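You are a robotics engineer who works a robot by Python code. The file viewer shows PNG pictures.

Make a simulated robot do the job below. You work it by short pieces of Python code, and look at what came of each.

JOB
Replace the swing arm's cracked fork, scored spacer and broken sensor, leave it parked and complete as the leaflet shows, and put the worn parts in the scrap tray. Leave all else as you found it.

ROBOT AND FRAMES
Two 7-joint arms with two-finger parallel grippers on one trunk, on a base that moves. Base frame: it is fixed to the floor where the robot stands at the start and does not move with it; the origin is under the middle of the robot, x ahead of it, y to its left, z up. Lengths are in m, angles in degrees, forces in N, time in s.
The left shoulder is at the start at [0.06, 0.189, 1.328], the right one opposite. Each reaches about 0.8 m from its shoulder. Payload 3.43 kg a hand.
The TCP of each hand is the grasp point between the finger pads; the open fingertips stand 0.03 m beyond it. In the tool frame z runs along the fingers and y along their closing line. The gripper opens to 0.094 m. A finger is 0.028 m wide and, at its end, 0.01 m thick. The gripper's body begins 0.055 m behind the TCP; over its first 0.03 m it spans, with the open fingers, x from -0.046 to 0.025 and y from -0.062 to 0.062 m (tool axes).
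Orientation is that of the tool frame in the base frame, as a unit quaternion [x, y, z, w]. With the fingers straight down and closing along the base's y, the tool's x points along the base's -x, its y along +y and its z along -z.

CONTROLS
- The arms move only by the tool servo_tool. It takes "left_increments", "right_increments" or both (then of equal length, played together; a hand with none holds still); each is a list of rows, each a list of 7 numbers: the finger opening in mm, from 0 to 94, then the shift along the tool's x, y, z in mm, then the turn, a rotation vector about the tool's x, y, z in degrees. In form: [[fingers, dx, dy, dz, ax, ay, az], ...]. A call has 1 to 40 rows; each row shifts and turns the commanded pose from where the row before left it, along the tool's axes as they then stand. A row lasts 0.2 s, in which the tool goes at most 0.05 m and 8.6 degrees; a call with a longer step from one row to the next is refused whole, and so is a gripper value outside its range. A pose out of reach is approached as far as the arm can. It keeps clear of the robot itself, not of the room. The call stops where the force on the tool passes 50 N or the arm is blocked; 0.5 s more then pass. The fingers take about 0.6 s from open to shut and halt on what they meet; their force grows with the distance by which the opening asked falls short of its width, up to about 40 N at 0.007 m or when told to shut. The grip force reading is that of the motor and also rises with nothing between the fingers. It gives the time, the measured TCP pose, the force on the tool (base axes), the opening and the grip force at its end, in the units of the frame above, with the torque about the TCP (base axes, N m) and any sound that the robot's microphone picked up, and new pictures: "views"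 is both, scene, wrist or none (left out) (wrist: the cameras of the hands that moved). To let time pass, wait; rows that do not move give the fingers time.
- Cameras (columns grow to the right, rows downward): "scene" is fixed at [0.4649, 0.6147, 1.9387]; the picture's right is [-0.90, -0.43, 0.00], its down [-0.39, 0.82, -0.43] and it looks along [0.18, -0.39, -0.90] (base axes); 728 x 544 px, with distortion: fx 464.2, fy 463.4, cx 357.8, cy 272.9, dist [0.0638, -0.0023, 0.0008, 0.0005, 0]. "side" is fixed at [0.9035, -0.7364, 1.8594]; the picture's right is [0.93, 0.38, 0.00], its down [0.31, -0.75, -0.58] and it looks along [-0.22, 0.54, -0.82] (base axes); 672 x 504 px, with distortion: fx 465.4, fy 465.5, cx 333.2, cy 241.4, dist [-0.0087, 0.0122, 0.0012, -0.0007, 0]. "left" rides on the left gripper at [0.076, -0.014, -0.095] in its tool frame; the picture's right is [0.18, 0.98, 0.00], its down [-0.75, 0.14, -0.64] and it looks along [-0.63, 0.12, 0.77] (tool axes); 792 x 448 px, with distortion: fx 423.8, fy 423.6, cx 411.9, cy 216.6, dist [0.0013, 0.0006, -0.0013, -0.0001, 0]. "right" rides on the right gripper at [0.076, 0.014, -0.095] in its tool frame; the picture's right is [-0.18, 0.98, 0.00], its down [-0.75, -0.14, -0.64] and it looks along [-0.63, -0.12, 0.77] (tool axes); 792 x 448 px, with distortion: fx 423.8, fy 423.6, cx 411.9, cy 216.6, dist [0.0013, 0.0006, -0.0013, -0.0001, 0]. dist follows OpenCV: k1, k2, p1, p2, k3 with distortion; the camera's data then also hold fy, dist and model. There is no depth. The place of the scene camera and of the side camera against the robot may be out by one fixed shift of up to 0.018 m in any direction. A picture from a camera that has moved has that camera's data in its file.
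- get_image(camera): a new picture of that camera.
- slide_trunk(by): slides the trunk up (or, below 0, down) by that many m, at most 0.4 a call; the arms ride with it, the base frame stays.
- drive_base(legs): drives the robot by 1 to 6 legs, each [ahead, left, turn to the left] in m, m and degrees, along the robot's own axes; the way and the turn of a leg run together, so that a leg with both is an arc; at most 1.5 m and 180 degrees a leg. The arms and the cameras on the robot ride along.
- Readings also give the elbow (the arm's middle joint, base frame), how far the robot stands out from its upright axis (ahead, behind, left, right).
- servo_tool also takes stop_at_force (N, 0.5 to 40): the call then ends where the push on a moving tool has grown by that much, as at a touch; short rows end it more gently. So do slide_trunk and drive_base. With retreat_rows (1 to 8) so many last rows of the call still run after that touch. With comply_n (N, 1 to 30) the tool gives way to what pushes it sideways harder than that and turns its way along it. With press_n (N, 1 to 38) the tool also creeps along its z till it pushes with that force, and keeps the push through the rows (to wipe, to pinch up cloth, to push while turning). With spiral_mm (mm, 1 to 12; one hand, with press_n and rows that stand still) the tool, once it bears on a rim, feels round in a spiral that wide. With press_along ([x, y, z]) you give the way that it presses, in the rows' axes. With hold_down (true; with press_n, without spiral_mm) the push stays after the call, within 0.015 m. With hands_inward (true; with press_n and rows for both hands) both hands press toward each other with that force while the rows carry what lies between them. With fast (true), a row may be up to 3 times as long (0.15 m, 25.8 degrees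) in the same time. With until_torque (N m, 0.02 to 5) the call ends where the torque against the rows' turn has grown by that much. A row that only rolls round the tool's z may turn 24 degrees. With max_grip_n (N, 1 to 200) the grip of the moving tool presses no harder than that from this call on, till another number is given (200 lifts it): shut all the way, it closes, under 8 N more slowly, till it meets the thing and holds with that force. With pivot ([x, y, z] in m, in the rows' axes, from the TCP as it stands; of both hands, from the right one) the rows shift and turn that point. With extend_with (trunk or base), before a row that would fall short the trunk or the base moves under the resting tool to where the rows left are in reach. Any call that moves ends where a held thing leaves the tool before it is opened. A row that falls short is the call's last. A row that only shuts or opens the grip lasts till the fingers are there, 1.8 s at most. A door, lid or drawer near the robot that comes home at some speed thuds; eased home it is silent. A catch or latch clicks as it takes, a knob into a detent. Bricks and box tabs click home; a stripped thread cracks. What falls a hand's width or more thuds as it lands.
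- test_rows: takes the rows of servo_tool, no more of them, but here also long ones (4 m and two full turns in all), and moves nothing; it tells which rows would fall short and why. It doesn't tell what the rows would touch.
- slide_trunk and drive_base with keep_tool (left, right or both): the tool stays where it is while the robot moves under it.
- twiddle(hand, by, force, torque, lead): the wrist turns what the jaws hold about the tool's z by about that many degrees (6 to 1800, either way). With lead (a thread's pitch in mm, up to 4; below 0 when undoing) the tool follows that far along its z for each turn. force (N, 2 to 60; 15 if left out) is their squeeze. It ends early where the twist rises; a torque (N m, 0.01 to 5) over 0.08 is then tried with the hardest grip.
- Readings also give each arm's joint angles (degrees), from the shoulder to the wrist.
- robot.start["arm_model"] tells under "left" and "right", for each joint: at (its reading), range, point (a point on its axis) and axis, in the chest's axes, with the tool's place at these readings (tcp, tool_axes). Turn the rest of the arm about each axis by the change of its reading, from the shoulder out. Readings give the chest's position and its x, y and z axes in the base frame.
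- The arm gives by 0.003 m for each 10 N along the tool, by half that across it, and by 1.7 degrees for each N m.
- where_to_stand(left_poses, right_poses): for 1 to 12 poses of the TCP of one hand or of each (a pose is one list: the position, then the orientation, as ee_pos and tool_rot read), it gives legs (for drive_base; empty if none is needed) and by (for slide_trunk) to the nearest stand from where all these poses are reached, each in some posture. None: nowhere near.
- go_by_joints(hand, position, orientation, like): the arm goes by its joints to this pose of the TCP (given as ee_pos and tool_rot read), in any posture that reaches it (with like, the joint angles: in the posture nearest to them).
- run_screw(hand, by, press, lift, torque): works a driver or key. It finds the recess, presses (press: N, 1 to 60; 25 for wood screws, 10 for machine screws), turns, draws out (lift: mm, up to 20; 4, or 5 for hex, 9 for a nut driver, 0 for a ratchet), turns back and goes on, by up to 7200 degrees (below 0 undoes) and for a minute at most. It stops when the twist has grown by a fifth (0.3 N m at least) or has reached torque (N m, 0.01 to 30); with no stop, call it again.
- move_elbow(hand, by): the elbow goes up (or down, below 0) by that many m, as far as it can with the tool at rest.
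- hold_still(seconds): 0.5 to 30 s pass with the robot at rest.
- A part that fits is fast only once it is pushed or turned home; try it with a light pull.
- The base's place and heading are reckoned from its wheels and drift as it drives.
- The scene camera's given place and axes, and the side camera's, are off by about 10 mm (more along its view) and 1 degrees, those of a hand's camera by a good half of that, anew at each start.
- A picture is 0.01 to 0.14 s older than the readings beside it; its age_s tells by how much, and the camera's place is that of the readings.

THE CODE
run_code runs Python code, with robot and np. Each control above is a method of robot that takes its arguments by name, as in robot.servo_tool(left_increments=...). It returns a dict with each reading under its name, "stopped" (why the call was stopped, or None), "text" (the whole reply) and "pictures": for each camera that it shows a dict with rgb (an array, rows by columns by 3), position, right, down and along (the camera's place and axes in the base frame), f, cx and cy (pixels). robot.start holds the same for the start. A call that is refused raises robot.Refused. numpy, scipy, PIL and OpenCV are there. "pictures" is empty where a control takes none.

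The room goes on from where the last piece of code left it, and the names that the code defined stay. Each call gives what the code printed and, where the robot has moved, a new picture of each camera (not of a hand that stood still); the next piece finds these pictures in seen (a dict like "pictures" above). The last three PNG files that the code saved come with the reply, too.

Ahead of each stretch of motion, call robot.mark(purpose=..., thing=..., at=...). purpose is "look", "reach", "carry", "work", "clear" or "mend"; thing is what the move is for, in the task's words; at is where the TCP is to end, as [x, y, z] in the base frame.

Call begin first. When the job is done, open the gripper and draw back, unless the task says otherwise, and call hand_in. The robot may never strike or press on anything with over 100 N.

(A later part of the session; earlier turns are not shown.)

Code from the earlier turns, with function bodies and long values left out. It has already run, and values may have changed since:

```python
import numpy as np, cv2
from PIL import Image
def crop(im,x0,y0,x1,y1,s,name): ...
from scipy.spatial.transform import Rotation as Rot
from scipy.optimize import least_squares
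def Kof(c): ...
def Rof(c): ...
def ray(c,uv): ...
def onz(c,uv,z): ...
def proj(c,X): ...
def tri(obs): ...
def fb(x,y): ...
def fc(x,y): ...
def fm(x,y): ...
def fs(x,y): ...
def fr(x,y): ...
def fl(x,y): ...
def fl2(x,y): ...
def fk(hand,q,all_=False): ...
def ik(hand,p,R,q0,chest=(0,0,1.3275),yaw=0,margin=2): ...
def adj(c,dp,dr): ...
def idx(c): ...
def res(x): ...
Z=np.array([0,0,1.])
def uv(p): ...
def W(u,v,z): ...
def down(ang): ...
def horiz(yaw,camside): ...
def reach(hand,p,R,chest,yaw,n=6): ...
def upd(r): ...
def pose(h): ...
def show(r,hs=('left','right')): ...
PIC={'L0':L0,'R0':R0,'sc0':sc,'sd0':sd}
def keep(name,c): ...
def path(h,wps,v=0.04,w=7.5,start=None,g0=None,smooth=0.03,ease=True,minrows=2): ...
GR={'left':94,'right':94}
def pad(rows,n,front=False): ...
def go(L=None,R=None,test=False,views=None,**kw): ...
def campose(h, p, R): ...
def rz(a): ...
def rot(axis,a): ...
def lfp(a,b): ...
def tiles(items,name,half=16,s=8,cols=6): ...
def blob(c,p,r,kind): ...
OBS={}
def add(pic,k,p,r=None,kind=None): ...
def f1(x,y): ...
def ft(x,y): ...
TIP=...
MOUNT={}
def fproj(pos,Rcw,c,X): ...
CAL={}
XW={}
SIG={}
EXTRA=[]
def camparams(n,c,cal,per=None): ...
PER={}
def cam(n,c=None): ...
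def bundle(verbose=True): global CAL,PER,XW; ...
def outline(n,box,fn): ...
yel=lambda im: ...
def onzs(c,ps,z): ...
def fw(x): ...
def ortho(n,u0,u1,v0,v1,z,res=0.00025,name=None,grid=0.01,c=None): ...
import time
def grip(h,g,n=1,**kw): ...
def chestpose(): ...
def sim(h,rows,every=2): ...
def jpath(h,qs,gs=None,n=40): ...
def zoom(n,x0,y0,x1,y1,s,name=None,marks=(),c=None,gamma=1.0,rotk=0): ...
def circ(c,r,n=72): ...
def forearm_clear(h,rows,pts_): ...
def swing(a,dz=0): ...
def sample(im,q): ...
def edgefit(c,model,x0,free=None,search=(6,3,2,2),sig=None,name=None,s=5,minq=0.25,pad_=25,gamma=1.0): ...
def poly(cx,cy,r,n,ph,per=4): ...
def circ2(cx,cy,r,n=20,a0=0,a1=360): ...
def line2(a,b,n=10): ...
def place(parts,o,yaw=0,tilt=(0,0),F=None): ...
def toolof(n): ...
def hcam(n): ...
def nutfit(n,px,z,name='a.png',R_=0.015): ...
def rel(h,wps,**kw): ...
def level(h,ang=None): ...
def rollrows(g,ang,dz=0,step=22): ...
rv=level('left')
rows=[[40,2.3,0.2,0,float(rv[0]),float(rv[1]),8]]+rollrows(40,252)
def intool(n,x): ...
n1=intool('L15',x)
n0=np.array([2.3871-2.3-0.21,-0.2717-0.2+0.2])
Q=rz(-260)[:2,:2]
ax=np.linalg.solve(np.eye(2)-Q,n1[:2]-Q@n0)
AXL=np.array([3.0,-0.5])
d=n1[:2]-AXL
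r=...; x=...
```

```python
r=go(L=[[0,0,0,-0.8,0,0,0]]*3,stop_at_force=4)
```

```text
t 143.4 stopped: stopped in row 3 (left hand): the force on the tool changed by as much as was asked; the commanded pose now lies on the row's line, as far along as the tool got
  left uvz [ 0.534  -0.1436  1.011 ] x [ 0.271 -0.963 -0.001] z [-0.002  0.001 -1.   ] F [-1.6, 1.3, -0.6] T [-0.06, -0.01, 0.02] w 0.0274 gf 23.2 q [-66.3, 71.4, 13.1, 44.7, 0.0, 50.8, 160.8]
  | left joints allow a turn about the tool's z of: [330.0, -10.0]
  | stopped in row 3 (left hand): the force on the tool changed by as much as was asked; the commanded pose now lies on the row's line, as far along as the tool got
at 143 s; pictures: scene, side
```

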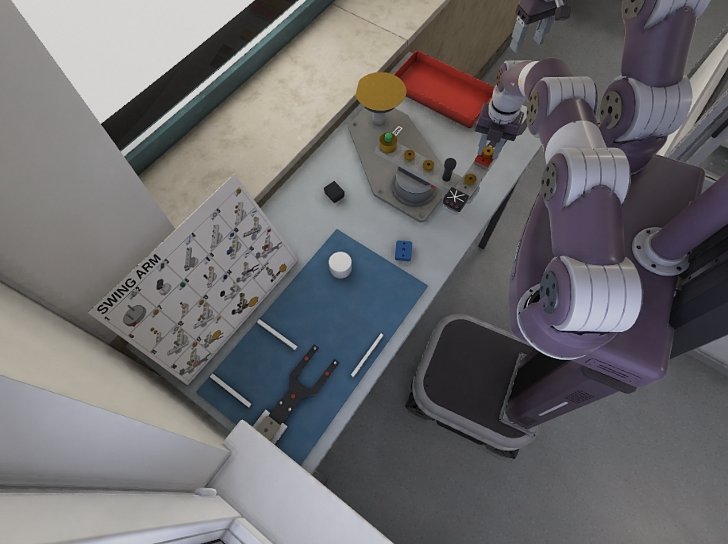

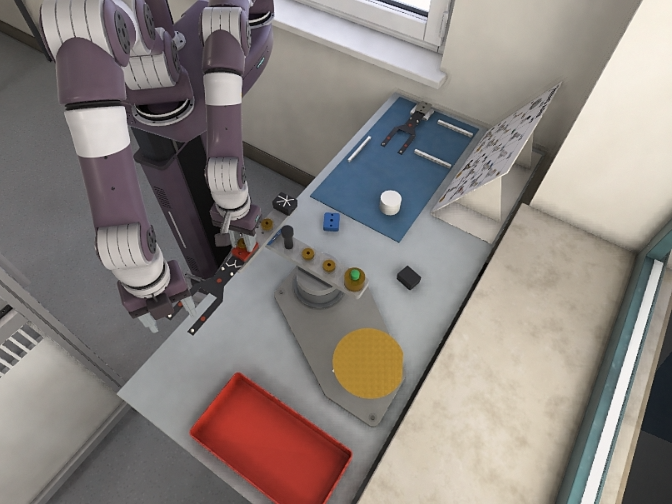

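```python
def back(h,ang,g=39,d=(0,0,0)):
    rows=[[g,*map(float,d),0,0,0]]+rollrows(g,ang)+[[0,0,0,0,0,0,0]]
    return go(**{('L' if h=='left' else 'R'):rows})
r=back('left',320)
r=go(L=rollrows(0,-320,-2.6)+[[0,0,0,0,0,0,0]]*2,until_torque=0.5,views='wrist');keep('L17',r['pictures']['left']);print(r.get('left_mean force'))
x=nutfit('L17',(423,167),pose('left')[0][2]-0.018)
```

```text
t 148.1 stopped: None
  left uvz [ 0.5335 -0.1441  1.0123] x [ 0.821 -0.571 -0.001] z [-0.002 -0.002 -1.   ] F [-2.7, 0.9, -0.3] T [0.07, 0.0, -0.01] w 0.0274 gf 19.8 q [-66.2, 70.9, 13.4, 45.0, 0.3, 50.6, -160.0]
  | left joints allow a turn about the tool's z of: [10.0, -330.0]
t 151.8 stopped: None
  left uvz [ 0.5339 -0.1449  1.0134] x [ 0.265 -0.964 -0.001] z [-0.002  0.001 -1.   ] F [-0.9, 0.8, -1.7] T [0.08, 0.07, -0.03] w 0.0274 gf 23.8 q [-66.3, 70.6, 13.5, 45.2, 0.0, 50.5, 160.6]
  | left joints allow a turn about the tool's z of: [330.0, -10.0]
[-1.87, 0.29, -2.57]
L17 nut [ 0.5341 -0.1471  0.9941 -6.9949] res 0.24 in tool mm [ 2.9253 -0.7107 19.0707]
at 152 s; pictures: scene, side, a.png
```

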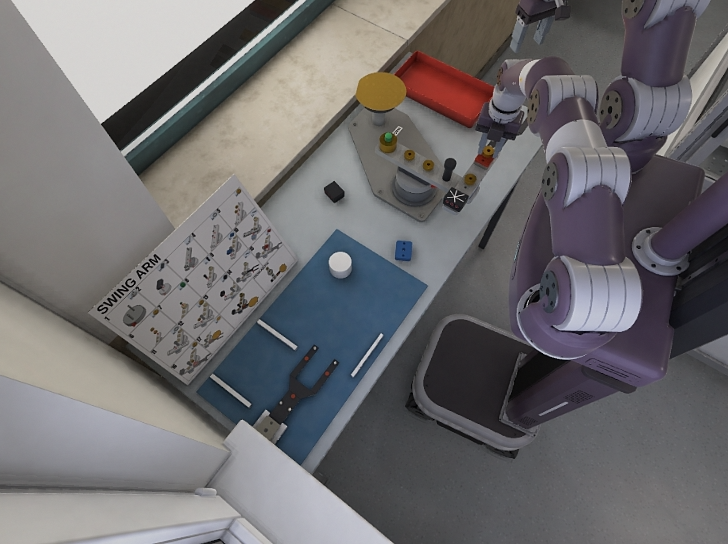

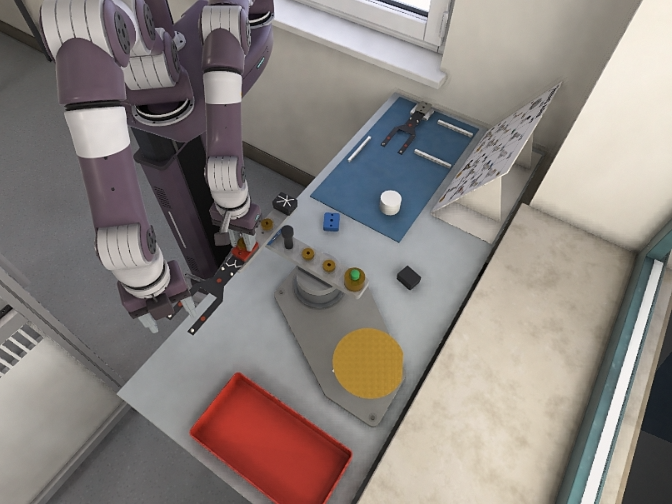

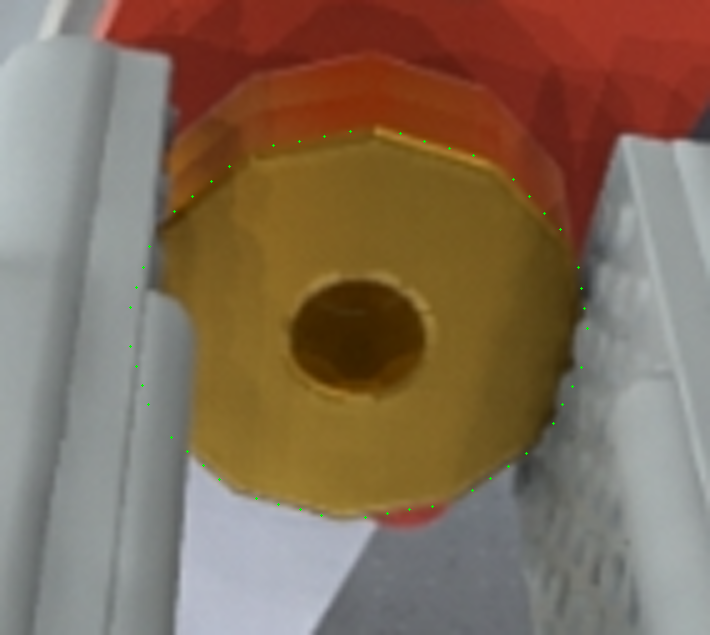

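```python
r=back('left',320,d=(0,0,1.0))
r=go(L=rollrows(0,-320,-2.6)+[[0,0,0,0,0,0,0]]*2,until_torque=0.5,views='wrist');keep('L18',r['pictures']['left']);print(r.get('left_mean force'))
im=[zoom(n,300,20,560,280,2) for n in('L16','L17','L18')];Image.fromarray(np.hstack(im)).save('a.png')
```

```text
t 156.3 stopped: None
  left uvz [ 0.5342 -0.1452  1.0129] x [ 0.821 -0.571  0.003] z [ 0.002 -0.002 -1.   ] F [-1.1, -0.6, -0.8] T [-0.13, -0.03, 0.03] w 0.0274 gf 19.8 q [-66.3, 70.6, 13.6, 45.3, 0.1, 50.2, -159.7]
  | left joints allow a turn about the tool's z of: [10.0, -330.0]
t 160.2 stopped: None
  left uvz [ 0.5338 -0.1431  1.0151] x [ 0.265 -0.964  0.004] z [-0.    -0.004 -1.   ] F [-0.1, 0.4, -0.2] T [0.01, 0.0, -0.01] w 0.0274 gf 23.7 q [-66.2, 69.8, 13.9, 45.9, 0.2, 49.9, 160.3]
  | left joints allow a turn about the tool's z of: [330.0, -10.0]
[-0.54, 0.14, -0.64]
at 160 s; pictures: scene, side, a.png
```

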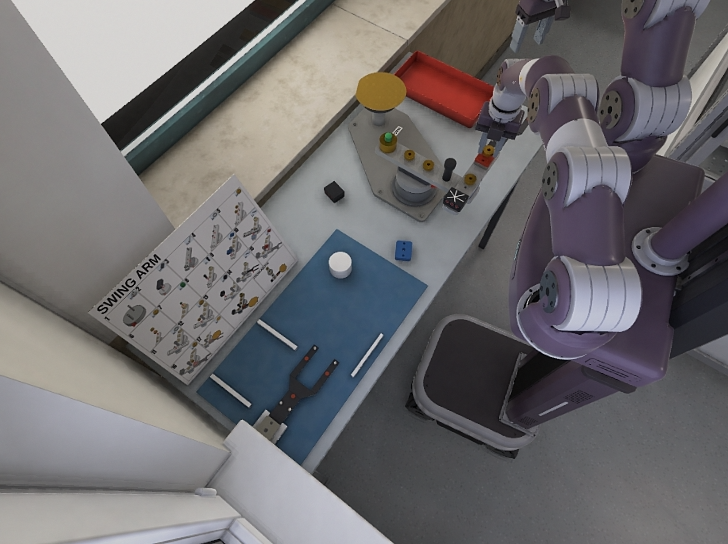

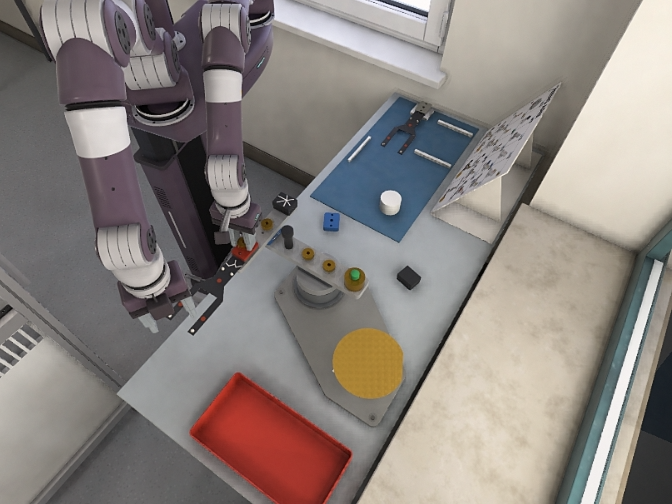

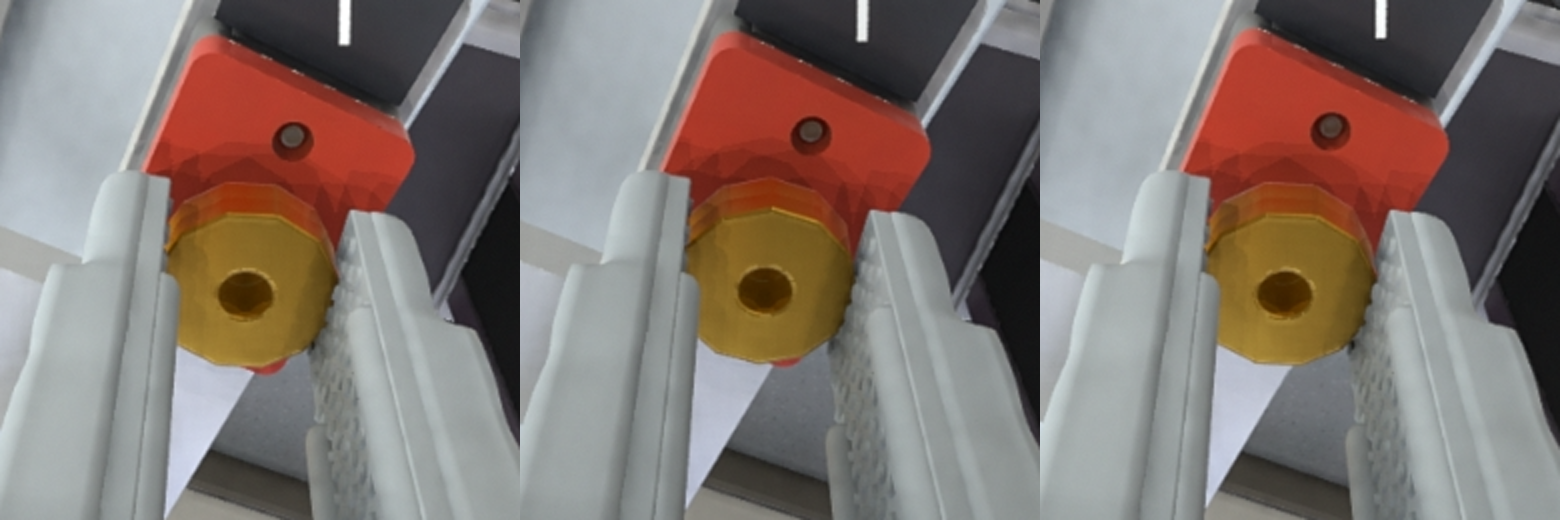

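```python
NUTF_OFF=pose('left')
NP1=W(0.53,0.235,0.84)
robot.mark(purpose='carry',thing='fork nut',at=NP1.tolist())
r=go(L=[[0,0,0,-d,0,0,0] for d in(1.5,2.5,4,5,5)],stop_at_force=4,views='wrist');keep('L19',r['pictures']['left'])
```

```text
t 161.6 stopped: None
  left uvz [ 0.5329 -0.1438  1.0334] x [ 0.265 -0.964  0.004] z [-0.    -0.004 -1.   ] F [-0.2, -0.1, -0.6] T [0.0, 0.0, -0.04] w 0.0274 gf 23.5 q [-66.4, 66.7, 14.4, 48.1, 0.2, 50.4, 160.3]
  | left joints allow a turn about the tool's z of: [330.0, -10.0]
at 162 s; pictures: scene, left, side
```

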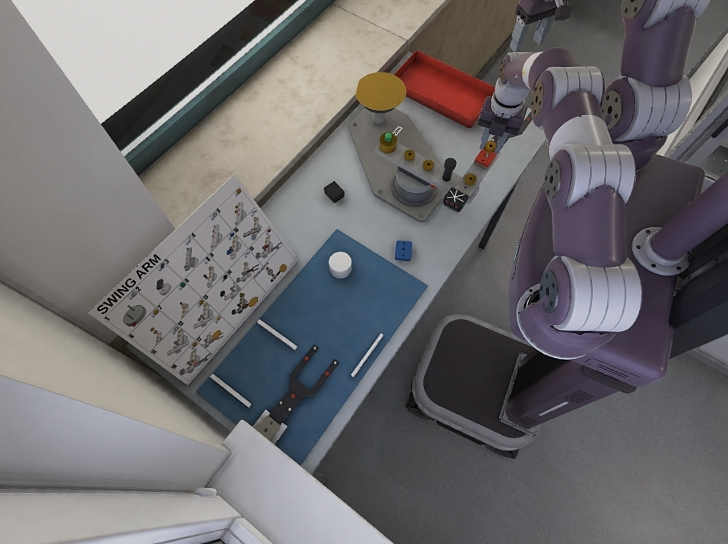

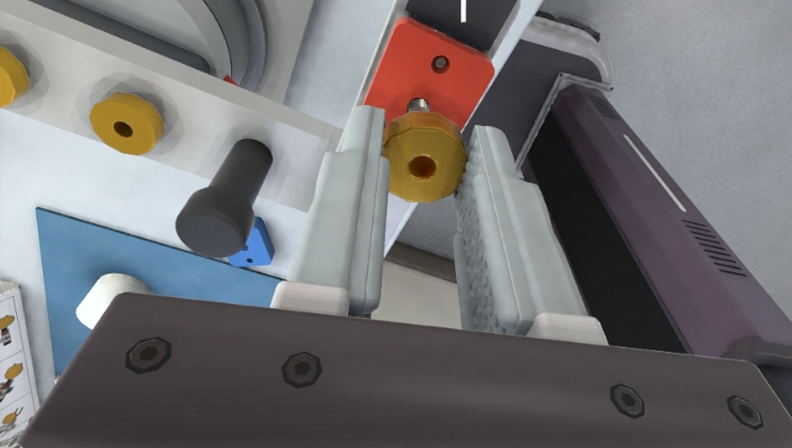

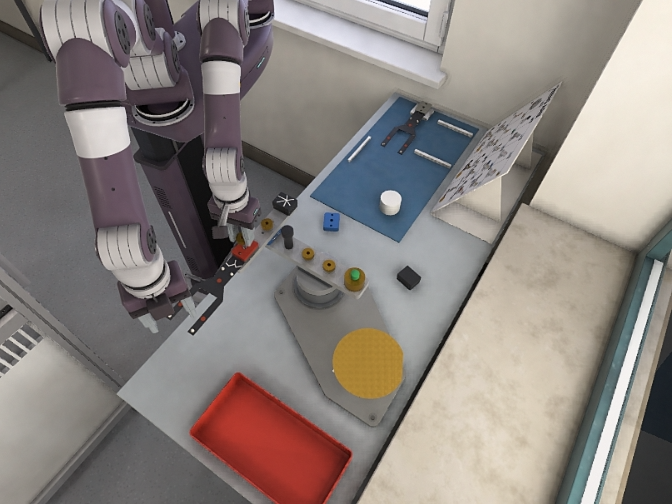

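```python
p,R=pose('left')
NP1=W(0.56,0.235,0.8435)
rows=path('left',[(W(0.533,-0.12,1.05),down(275),None),(W(0.55,0.12,1.04),down(225),None),(NP1+Z*0.06,down(200),None),(NP1,None,None)],v=0.042,w=7.8,smooth=0.04)
t=go(L=rows,test=True)
robot.mark(purpose='carry',thing='fork nut',at=NP1.tolist())
r=go(L=rows)
r=go(L=[[0,0,0,1.2,0,0,0]]*6,stop_at_force=3,views='wrist');keep('L20',r['pictures']['left'])
```

```text
15 rows: every row is in reach
t 165.0 stopped: None
  left uvz [0.5656 0.2362 0.847 ] x [-0.942 -0.335 -0.   ] z [-0.001  0.002 -1.   ] F [-0.4, 0.1, -1.3] T [0.04, -0.02, -0.02] w 0.0274 gf 23.3 q [-22.5, 65.5, 40.7, 68.3, -1.5, 5.6, 32.5]
  | left joints allow a turn about the tool's z of: [360.0, -140.0]
t 166.6 stopped: stopped in row 5 (left hand): the force on the tool changed by as much as was asked; the commanded pose now lies on the row's line, as far along as the tool got
  left uvz [0.5631 0.2362 0.8406] x [-0.941 -0.337 -0.   ] z [-0.001  0.004 -1.   ] F [0.1, 0.4, -0.5] T [0.03, 0.01, 0.03] w 0.0274 gf 24.0 q [-22.3, 66.5, 40.6, 67.6, -1.6, 5.4, 32.5]
  | left joints allow a turn about the tool's z of: [360.0, -140.0]
  | stopped in row 5 (left hand): the force on the tool changed by as much as was asked; the commanded pose now lies on the row's line, as far along as the tool got
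at 167 s; pictures: scene, left, side
```

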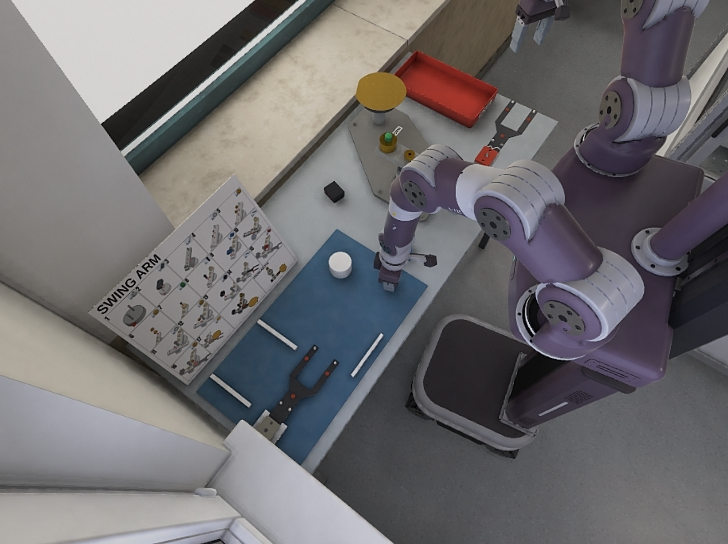

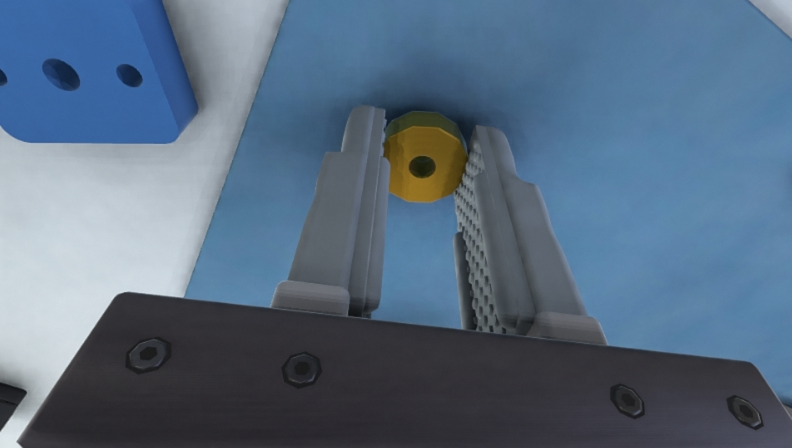

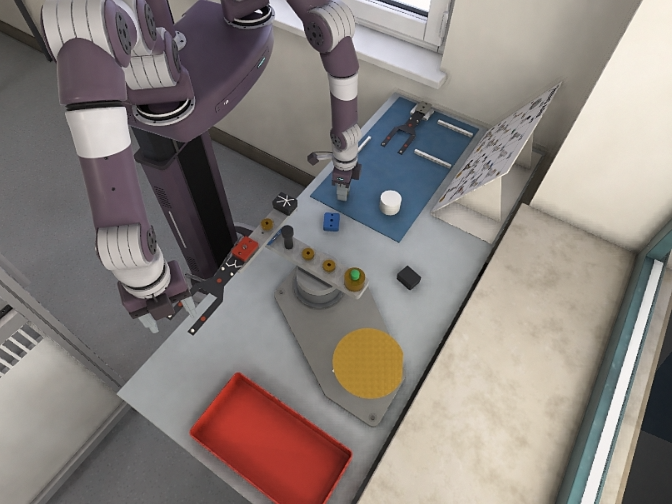

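```python
NUT1=pose('left')
def ringfit(n,X0,r,name=None,search=(3,2,1.5)):
    c=hcam(n);o=uv(X0)
    x,e=edgefit(c,lambda x:place([(circ2(0,0,x[3],28),0)],x[:3]),[*o,r],free=[0,1,3],search=search,name=name,sig=[.01,.01,.01,r*.1])
    return proj(c,W(*x[:3])),x[3],e
it=[]
def addring(n,k,px,z,r):
    q,rr,e=ringfit(n,onz(hcam(n),px,z),r);it.append(add(n,k,q));print(n,k,np.round(q,1),round(rr*1000,2),round(e,2))
for n,k,px in [('L5','nutA',(478,305)),('L9','nutCross',(664,141)),('L11','nutCross',(683,57)),('L11','nutB',(649,313)),('L12','nutCross',(646,173)),('L15','nutCross',(224,214)),('L16','nutA',(100,152)),('L19','nutA',(123,129))]:
    addring(n,k,px,XW[k][2],0.004)
addring('L10','nutCross',(668,143),XW['nutCross'][2],0.004)
it+=[add('L5','screw1',(585.5,175),9,'dark'),add('L5','screw2',(663,310)),add('L5','screw3',(447,143)),add('L5','star',(347,250)),add('L6','screw4',(540.5,6)),add('L13','screw2',(65,278),7,'dark'),add('L14','screw2',(49,266),7,'dark'),add('R8','screw2',(726,191),7,'dark'),add('R2','screw4',(611.5,159.5)),add('R2','screw3',(593.5,260)),add('R3','screw4',(623.5,187)),add('R5','screw4',(697,177)),add('sd0','screw4',fc(524,488),4,'dark'),add('sc0','screw3',fb(458,879)),add('L0','screw3',fl(829,450)),add('R1','screw3',(477,5)),add('R1','screw4',(327,4))]
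it+=[add('L9','padB',(165,122),20,'red'),add('L10','padB',(165,124),20,'red'),add('L11','padB',(212,200),17,'red'),add('L12','padB',(155,100),20,'red'),add('sd4','padB',proj(cam('sd4'),W(0.532,-0.24,0.958)),5,'red'),add('L6','padA',(391,255),13,'red'),add('L7','padA',(439,292),14,'red'),add('R5','padA',(540,153))]
tiles(it,'a.png',half=20,s=5,cols=7)
```

```text
L5 nutA [477.5 306.2] 3.99 0.05
L9 nutCross [663.9 141.4] 4.27 0.07
L11 nutCross [682.7  56.6] 4.29 0.07
L11 nutB [648.8 312.8] 3.95 0.1
L12 nutCross [646.6 173.2] 4.27 0.06
L15 nutCross [224.1 214.8] 4.35 0.12
L16 nutA [100.2 152.6] 4.26 0.03
L19 nutA [122.7 129. ] 4.26 0.03
L10 nutCross [664.1 143. ] 4.32 0.07
at 167 s; pictures: a.png
```

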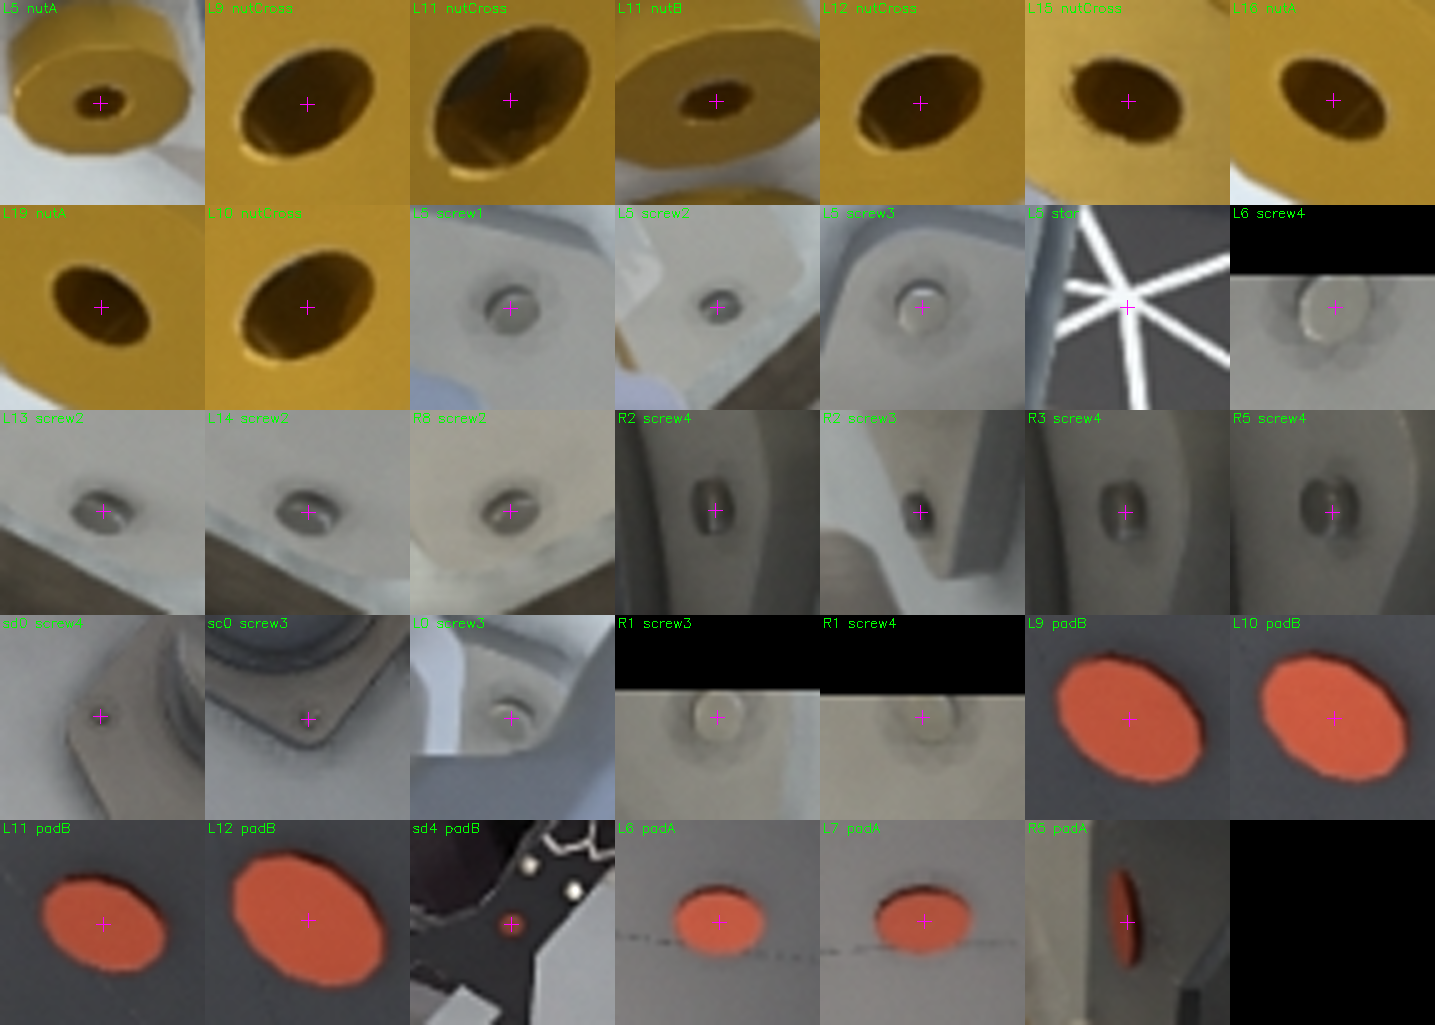

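```python
add('L5','star',(347,248.2));add('R1','screw4',(329,4));add('L6','screw4',(540.2,6.3))
for n,k,px,z in [('L6','nutFork',(426,132),.988),('L7','nutFork',(430.5,173),.988),('L9','nutForkB',(423,165),.988),('L10','nutForkB',(423,166),.988),('L14','nutForkC',(423,169),.992),('L15','nutForkC',(411,163),.992)]:
    addring(n,k,px,z,0.0043)
for k in OBS:
    for n in OBS[k]:
        if k.startswith('screw') or k in('white','lf_br','lf_tl','lf_tr','knob','green') or k.startswith('pin'): SIG[(k,n)]=1.0
import inspect
def bundle(verbose=True,sp=0.0008,sr=0.1):
    global CAL,XW,PER
    fs_=[k for k in OBS if len(OBS[k])>=2];hp=sorted({n for k in fs_ for n in OBS[k] if n[0] in 'LR'})
    keys=[('L',6),('R',6),('sc',6),('sd',6),('odo',3),('tip',4)]
    if len(CAL['tip'])==3: CAL['tip']=np.r_[CAL['tip'],0]
    x0=[CAL[k] for k,m in keys]+[PER.get(n,np.zeros(6)) for n in hp]
    def init(k):
        return tri([(cam(n),p) for n,p in OBS[k].items()])[0] if k not in INIT else INIT[k]
    x0+= [XW[k] if k in XW else init(k) for k in fs_]
    x0=np.concatenate(x0);allp=sorted({n for k in fs_ for n in OBS[k]})
    byp={n:([j for j,k in enumerate(fs_) if n in OBS[k]],np.array([OBS[k][n] for k in fs_ if n in OBS[k]]),np.array([SIG.get((k,n),0.4) for k in fs_ if n in OBS[k]])) for n in allp}
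    def unp(x):
        cal={};i=0
        for k,m in keys: cal[k]=x[i:i+m];i+=m
        per={n:x[i+6*j:i+6*j+6] for j,n in enumerate(hp)};i+=6*len(hp)
        return cal,per,x[i:].reshape(-1,3)
    def res(x):
        cal,per,Xs=unp(x);r=[]
        for n in allp:
            pos,Rc=camparams(n,PIC[n],cal,per.get(n));j,o,sg=byp[n]
            r.append(((fproj(pos,Rc,PIC[n],Xs[j])-o)/sg[:,None]).ravel())
        for h in 'LR':
            t,M=MOUNT[h];e=cal[h];pos=t+M@e[:3];Rc=Rot.from_rotvec(e[3:]).as_matrix()@M.T
            for (sx,sy),o in TIP[h]: r.append((fproj(pos,Rc,PIC[h+'0'],cal['tip'][:3]*[sx,sy,1]+[cal['tip'][3],0,0])-o)/0.6)
            r+= [e[:3]/0.004,e[3:]/np.radians(0.5)]
        for k in('sc','sd'): r+=[cal[k][:3]/0.012,cal[k][3:]/np.radians(0.8)]
        r+=[cal['odo']/[.006,.006,.01],(cal['tip']-[.014,.049,.03,0])/[.001,.003,.0015,.005]]
        for n in hp: r+=[per[n][:3]/sp,per[n][3:]/np.radians(sr)]
        D=dict(zip(fs_,Xs))
        for f in EXTRA: r.append(np.array(f(D)))
        return np.concatenate(r)
    s=least_squares(res,x0,loss='soft_l1',f_scale=2,x_scale=0.001,max_nfev=15)
    CAL,PER,Xs=unp(s.x);XW.update(zip(fs_,Xs))
    if verbose:
        for k in CAL: print(k,CAL[k][:3]*1000,np.degrees(CAL[k][3:]) if k!='tip' else CAL[k][3]*1000)
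        print('rms',np.sqrt(np.mean(res(s.x)**2)))
        for k in fs_:
            bad={n:np.round(proj(cam(n),XW[k])-p,1).tolist() for n,p in OBS[k].items() if np.abs(proj(cam(n),XW[k])-p).max()>1.2}
            print(k,uv(XW[k]),len(OBS[k]),bad or '')
        for n in hp: print(n,np.round(uv(PER[n][:3])*1000,1),np.round(np.degrees(PER[n][3:]),2))
INIT={'nutForkB':W(0.531,-0.144,0.988),'nutForkC':W(0.531,-0.144,0.992)}
EXTRA[:]=[lambda D:[(D['mat%d'%i][2]-D['mat1'][2])/0.0005 for i in(2,3,4)]+[(D['screw%d'%i][2]-D['screw1'][2])/0.0005 for i in(2,3,4)]+[(D['nutForkB'][2]-D['nutFork'][2])/0.0003,np.linalg.norm((D['nutForkB']-D['nutForkC'])[:2])/0.0005]]
t0=time.time();bundle();print(time.time()-t0)
```

```text
L6 nutFork [425.4 132.7] 4.34 0.09
L7 nutFork [431.2 172.9] 4.34 0.15
L9 nutForkB [423.  165.9] 4.25 0.08
L10 nutForkB [423.1 167.7] 4.31 0.12
L14 nutForkC [423.1 169. ] 4.29 0.07
L15 nutForkC [411.1 164.3] 4.3 0.11
L [-3.2659 -0.8638  1.2184] [ 0.6041  0.0174 -0.0438]
R [-1.661   3.1556  2.2623] [-0.1518 -0.386  -0.1482]
sc [-14.6821   4.7436  -1.9979] [-0.2859  0.2295 -0.793 ]
sd [6.791  6.2984 5.0061] [ 0.2609 -0.2666  0.37  ]
odo [-1.8205 -1.8247  1.0849] []
tip [14.0859 48.9974 29.6059] -0.36188659473603957
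rms 6.072698996307096
nutFork [ 0.5302 -0.1435  0.987 ] 5 
nutCross [ 0.5295 -0.0595  0.9705] 9 {'L12': [-0.1, 1.6]}
nutA [ 0.6494 -0.0586  0.941 ] 8 
nutB [ 0.7081 -0.0579  0.9421] 6 
knob [ 0.5902 -0.0586  0.9888] 5 
star [0.5323 0.0188 0.98  ] 4 
green [ 0.7779 -0.0581  0.9667] 3 
pin1 [ 0.8909 -0.1764  0.9356] 3 
pin2 [ 0.8912 -0.2393  0.9349] 2 
pin3 [ 0.9447 -0.2074  0.9349] 2 
white [0.6967 0.2768 0.8469] 4 
spacer [0.7102 0.4617 0.8238] 5 
mat1 [0.7824 0.1833 0.8062] 3 
mat2 [0.4778 0.1821 0.806 ] 3 
mat3 [0.7792 0.7405 0.8064] 2 
mat4 [0.4751 0.7403 0.8059] 2 
forkhole [0.5819 0.71   0.8297] 3 
forkhole2 [0.5825 0.6915 0.8284] 3 
ft1 [0.6155 0.4934 0.8121] 3 
ft2 [0.5515 0.493  0.8119] 3 
fr0 [0.5827 0.616  0.8178] 3 
lf_tl [0.9564 0.7414 1.0655] 2 
lf_tr [0.958  0.3212 1.0652] 2 
lf_br [0.8056 0.3225 0.8081] 4 {'sc0': [-0.3, -1.6], 'sd0': [-1.7, 0.5]}
oldtip [ 0.4985 -0.3619  0.9599] 3 
oldtip2 [ 0.562  -0.3619  0.9595] 2 
oldp1 [ 0.5168 -0.2107  0.96  ] 3 
oldp2 [ 0.5422 -0.2105  0.9603] 3 
screw1 [0.751  0.0115 0.8143] 4 
screw2 [ 0.9635 -0.1528  0.8145] 7 {'L13': [-5.7, -4.8], 'R8': [117.8, -59.9]}
sp_a [0.6918 0.4574 0.8238] 5 
sp_b [0.7288 0.4661 0.8237] 5 
fr1 [0.6151 0.5261 0.8129] 3 
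fr2 [0.5513 0.5259 0.8128] 3 
screw3 [0.6094 0.0109 0.8143] 5 
screw4 [ 0.6105 -0.1287  0.814 ] 6 
padB [ 0.5346 -0.2391  0.9594] 5 {'L11': [0.3, 1.3], 'L12': [0.2, -1.3]}
padA [ 0.5308 -0.2403  0.9571] 3 
nutForkB [ 0.5324 -0.1448  0.987 ] 2 
nutForkC [ 0.5326 -0.1449  0.9909] 2 
L0 [0.3 0.1 0.3] [ 0.01 -0.02  0.04]
L1 [-0.4  0.5  0.2] [-0.01 -0.05 -0.04]
L10 [-1.  -1.2 -0.8] [-0.02  0.02  0.01]
L11 [ 0.3 -0.1  0.3] [0.03 0.02 0.06]
L12 [-0.2  1.  -0.2] [ 0.   -0.   -0.13]
L13 [ 0.2 -1.7 -0.1] [-0.04  0.07 -0.04]
L14 [-0.7 -0.2 -0.4] [-0.03 -0.01 -0.02]
L15 [-4.3 -1.2  0.3] [ 0.03 -0.05  0.01]
L16 [-2.4  0.1 -0.6] [ 0.01 -0.05  0.  ]
L19 [-2.1  0.5 -0.2] [ 0.02 -0.05  0.01]
L3 [-0.7  0.3 -0.2] [-0.01 -0.01  0.  ]
L5 [-0.9 -0.3 -0. ] [-0.    0.04  0.  ]
L6 [-0.9 -1.   0.5] [0.02 0.03 0.02]
L7 [-1.9 -0.8  0. ] [-0.    0.03  0.  ]
L9 [ 0.1 -1.3  0.9] [0.01 0.04 0.01]
R0 [-0.2 -0.1  0. ] [-0.04  0.    0.  ]
R1 [0.2 0.3 0.1] [ 0.03 -0.01 -0.01]
R2 [ 0.3 -0.3  0.2] [-0.02  0.01  0.01]
R3 [ 0.3 -0.   0.7] [-0.    0.03  0.  ]
R5 [ 0.1 -0.1  0.4] [ 0.    0.01 -0.  ]
R8 [-0.6  2.3  0.3] [-0.06 -0.11  0.04]
4.405725479125977
at 167 s; pictures: none, as the robot has not moved
```

```python
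for n in('R8','L13','L14'): OBS['screw2'].pop(n,None)
for k in('nutCross','padB'): OBS[k].pop('L12',None)
bundle(sp=0.0012);bundle(False,sp=0.0012)
print(CAL)
for n in ['L6','L7','L9','L10','L11','L14','L15','L16','L19']:
    print(n,np.round(np.degrees(np.arctan2(*uv(toolof(n)[1][:,0])[[1,0]]))),np.round(uv(PER[n][:3])*1000,1))
```

```text
L [-3.073  -0.8709  3.8328] [ 0.4824  0.0511 -0.0179]
R [-1.7952  2.9193  5.1298] [-0.206  -0.4544 -0.1553]
sc [-10.2885   1.5551  -3.8873] [-0.1137  0.1735 -0.6843]
sd [10.0148  8.0045  0.0898] [ 0.2208 -0.1859  0.3798]
odo [-0.4246 -3.2269  3.2402] []
tip [13.8189 48.0849 29.6037] -0.44135716134589725
rms 0.41421380998324636
nutFork [ 0.5319 -0.1431  0.9857] 5 
nutCross [ 0.5316 -0.0588  0.9688] 8 
nutA [ 0.6508 -0.0576  0.9393] 8 
nutB [ 0.71   -0.057   0.9397] 6 
knob [ 0.5923 -0.0579  0.9865] 5 
star [0.5343 0.0193 0.9781] 4 
green [ 0.7804 -0.0568  0.9638] 3 
pin1 [ 0.8932 -0.1747  0.9327] 3 
pin2 [ 0.8936 -0.2371  0.9317] 2 
pin3 [ 0.947  -0.2051  0.9316] 2 
white [0.6986 0.2771 0.8443] 4 
spacer [0.7117 0.4619 0.8211] 5 
mat1 [0.784  0.1838 0.8039] 3 
mat2 [0.4798 0.1821 0.8037] 3 
mat3 [0.7804 0.7405 0.804 ] 2 
mat4 [0.4762 0.7392 0.8038] 2 
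forkhole [0.5834 0.7096 0.8271] 3 
forkhole2 [0.584  0.691  0.8259] 3 
ft1 [0.617  0.4933 0.8097] 3 
ft2 [0.553  0.4929 0.8097] 3 
fr0 [0.5842 0.6157 0.8155] 3 
lf_tl [0.9578 0.7413 1.0623] 2 
lf_tr [0.9598 0.322  1.062 ] 2 
lf_br [0.8078 0.323  0.8047] 4 {'sc0': [-0.6, -1.6], 'sd0': [-1.4, 0.8]}
oldtip [ 0.5016 -0.3606  0.958 ] 3 
oldtip2 [ 0.5651 -0.3603  0.9574] 2 
oldp1 [ 0.5196 -0.2098  0.9578] 3 
oldp2 [ 0.545  -0.2095  0.958 ] 3 
screw1 [0.7518 0.0127 0.8135] 4 
screw2 [ 0.9634 -0.1507  0.8135] 4 
sp_a [0.6933 0.4575 0.8211] 5 
sp_b [0.7303 0.4662 0.821 ] 5 
fr1 [0.6166 0.526  0.8105] 3 
fr2 [0.5528 0.5257 0.8106] 3 
screw3 [0.6109 0.0118 0.8135] 5 
screw4 [ 0.6119 -0.1278  0.8135] 6 
padB [ 0.5365 -0.2386  0.9568] 4 
padA [ 0.5325 -0.2385  0.9564] 3 
nutForkB [ 0.5339 -0.144   0.9857] 2 
nutForkC [ 0.5341 -0.1439  0.9884] 2 
L0 [ 0.4 -0.3  0. ] [ 0.03 -0.03 -0.03]
L1 [ 0.2  0.6 -0.1] [ 0.02 -0.04 -0.01]
L10 [-0.5 -0.6 -0.6] [-0.02  0.01 -0.09]
L11 [1.  1.1 0.4] [0.04 0.02 0.08]
L14 [-0.2 -0.6 -0.4] [-0.01  0.    0.  ]
L15 [-1.3 -0.7  0.3] [ 0.01 -0.02 -0.  ]
L16 [-0.5 -0.  -0.3] [ 0.   -0.02 -0.  ]
L19 [-0.3  0.4  0.2] [ 0.01 -0.01  0.01]
L3 [-0.7 -0.3 -0.4] [-0.01 -0.    0.  ]
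L5 [ 0.5  0.3 -0.4] [-0.01 -0.02 -0.  ]
L6 [0.6 0.1 0.4] [-0.01 -0.01  0.04]
L7 [-0.2  0.1 -0.2] [-0.01  0.02 -0.01]
L9 [ 0.6 -0.6  1.1] [ 0.01  0.06 -0.09]
R0 [-0.4  0.2 -0.3] [-0.05 -0.02  0.02]
R1 [0.6 0.9 0.4] [ 0.03 -0.03  0.02]
R2 [ 0.2 -0.5 -0.1] [-0.01 -0.01  0.01]
R3 [ 0.3 -0.1  0.5] [-0.01  0.03  0.01]
R5 [-0.3  0.2 -0.3] [ 0.01 -0.01 -0.  ]
{'L': array([-0.0031, -0.0009,  0.0038,  0.0084,  0.0009, -0.0003]), 'R': array([-0.0018,  0.0029,  0.0051, -0.0036, -0.0079, -0.0027]), 'sc': array([-0.0103,  0.0016, -0.0039, -0.002 ,  0.003 , -0.0119]), 'sd': array([ 0.01  ,  0.008 ,  0.0001,  0.0038, -0.0032,  0.0066]), 'odo': array([-0.0004, -0.0032,  0.0032]), 'tip': array([ 0.0138,  0.0481,  0.0296, -0.0004])}
L6 90.0 [0.6 0.1 0.4]
L7 75.0 [-0.2  0.1 -0.2]
L9 172.0 [ 0.6 -0.6  1.1]
L10 172.0 [-0.5 -0.6 -0.6]
L11 149.0 [1.  1.1 0.4]
L14 -135.0 [-0.2 -0.6 -0.4]
L15 -35.0 [-1.3 -0.7  0.3]
L16 -75.0 [-0.5 -0.  -0.3]
L19 -75.0 [-0.3  0.4  0.2]
at 167 s; pictures: none, as the robot has not moved
```

```python
it=[]
for n,k,px,z in [('L9','clampH1',(368,141),.970),('L10','clampH1',(368,143),.970),('L14','clampH1',(389,98),.970),('L15','clampH1',(463,113),.970),('L16','clampH1',(446,89),.970),('L19','clampH1',(440,64),.970),('L9','clampH2',(477,142),.970),('L10','clampH2',(478,144),.970),
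                 ('L9','linkH1',(594,120),.953),('L10','linkH1',(594,121),.953),('L11','linkH1',(599,60),.953),('L15','linkH1',(272,174),.953),('L6','clampH2A',(435,66.5),.970),('L7','clampH2A',(427,98),.970)]:
    addring(n,k,px,z,0.0032)
INIT['clampH2']=W(0.533,-0.125,0.97);INIT['clampH2A']=W(0.533,-0.125,0.97)
EXTRA.append(lambda D:[(D['clampH1'][2]-D['clampH2'][2])/0.0002,(D['clampH1'][2]-D['clampH2A'][2])/0.0002])
bundle(False,sp=0.001)
for k in('clampH1','clampH2','clampH2A','linkH1','nutCross','nutFork','nutForkB','padB','star','nutA'): print(k,uv(XW[k]))
zc=XW['clampH1'][2];zl=XW['linkH1'][2]
im=[ortho(n,0.495,0.57,-0.19,-0.10,zc,res=0.00013,grid=0.005) for n in('L6','L9')];im2=[ortho(n,0.495,0.57,-0.19,-0.10,zc,res=0.00013,grid=0.005) for n in('L15','L19')]
Image.fromarray(np.vstack([np.hstack(im),np.hstack(im2)])).save('a.png')
ortho('L9',0.48,0.58,-0.28,0.0,zl,res=0.0002,name='b.png')
ortho('L15',0.48,0.62,-0.2,0.06,zl,res=0.0002,name='c.png');
```

```text
L9 clampH1 [366.9 142.1] 3.33 0.09
L10 clampH1 [367.1 144. ] 3.35 0.06
L14 clampH1 [388.6  99.5] 3.36 0.04
L15 clampH1 [462.  114.5] 3.3 0.07
L16 clampH1 [446.   90.6] 3.38 0.06
L19 clampH1 [439.9  64.3] 3.36 0.04
L9 clampH2 [476.6 142.9] 3.32 0.07
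L10 clampH2 [476.7 144.6] 3.35 0.04
L9 linkH1 [594.  119.8] 3.47 0.08
L10 linkH1 [594.2 121.4] 3.54 0.07
L11 linkH1 [598.9  59.8] 3.45 0.12
L15 linkH1 [271.7 174.9] 3.49 0.06
L6 clampH2A [434.8  66.8] 3.36 0.05
L7 clampH2A [426.9  98.2] 3.35 0.04
clampH1 [ 0.5342 -0.1629  0.9709]
clampH2 [ 0.5331 -0.1251  0.9709]
clampH2A [ 0.5318 -0.1242  0.9709]
linkH1 [ 0.5319 -0.0781  0.9526]
nutCross [ 0.5313 -0.0589  0.9689]
nutFork [ 0.5319 -0.1432  0.9857]
nutForkB [ 0.5337 -0.144   0.9857]
padB [ 0.5365 -0.2385  0.9566]
star [0.5343 0.0191 0.978 ]
nutA [ 0.6509 -0.0578  0.9392]
at 167 s; pictures: a.png, b.png, c.png
```

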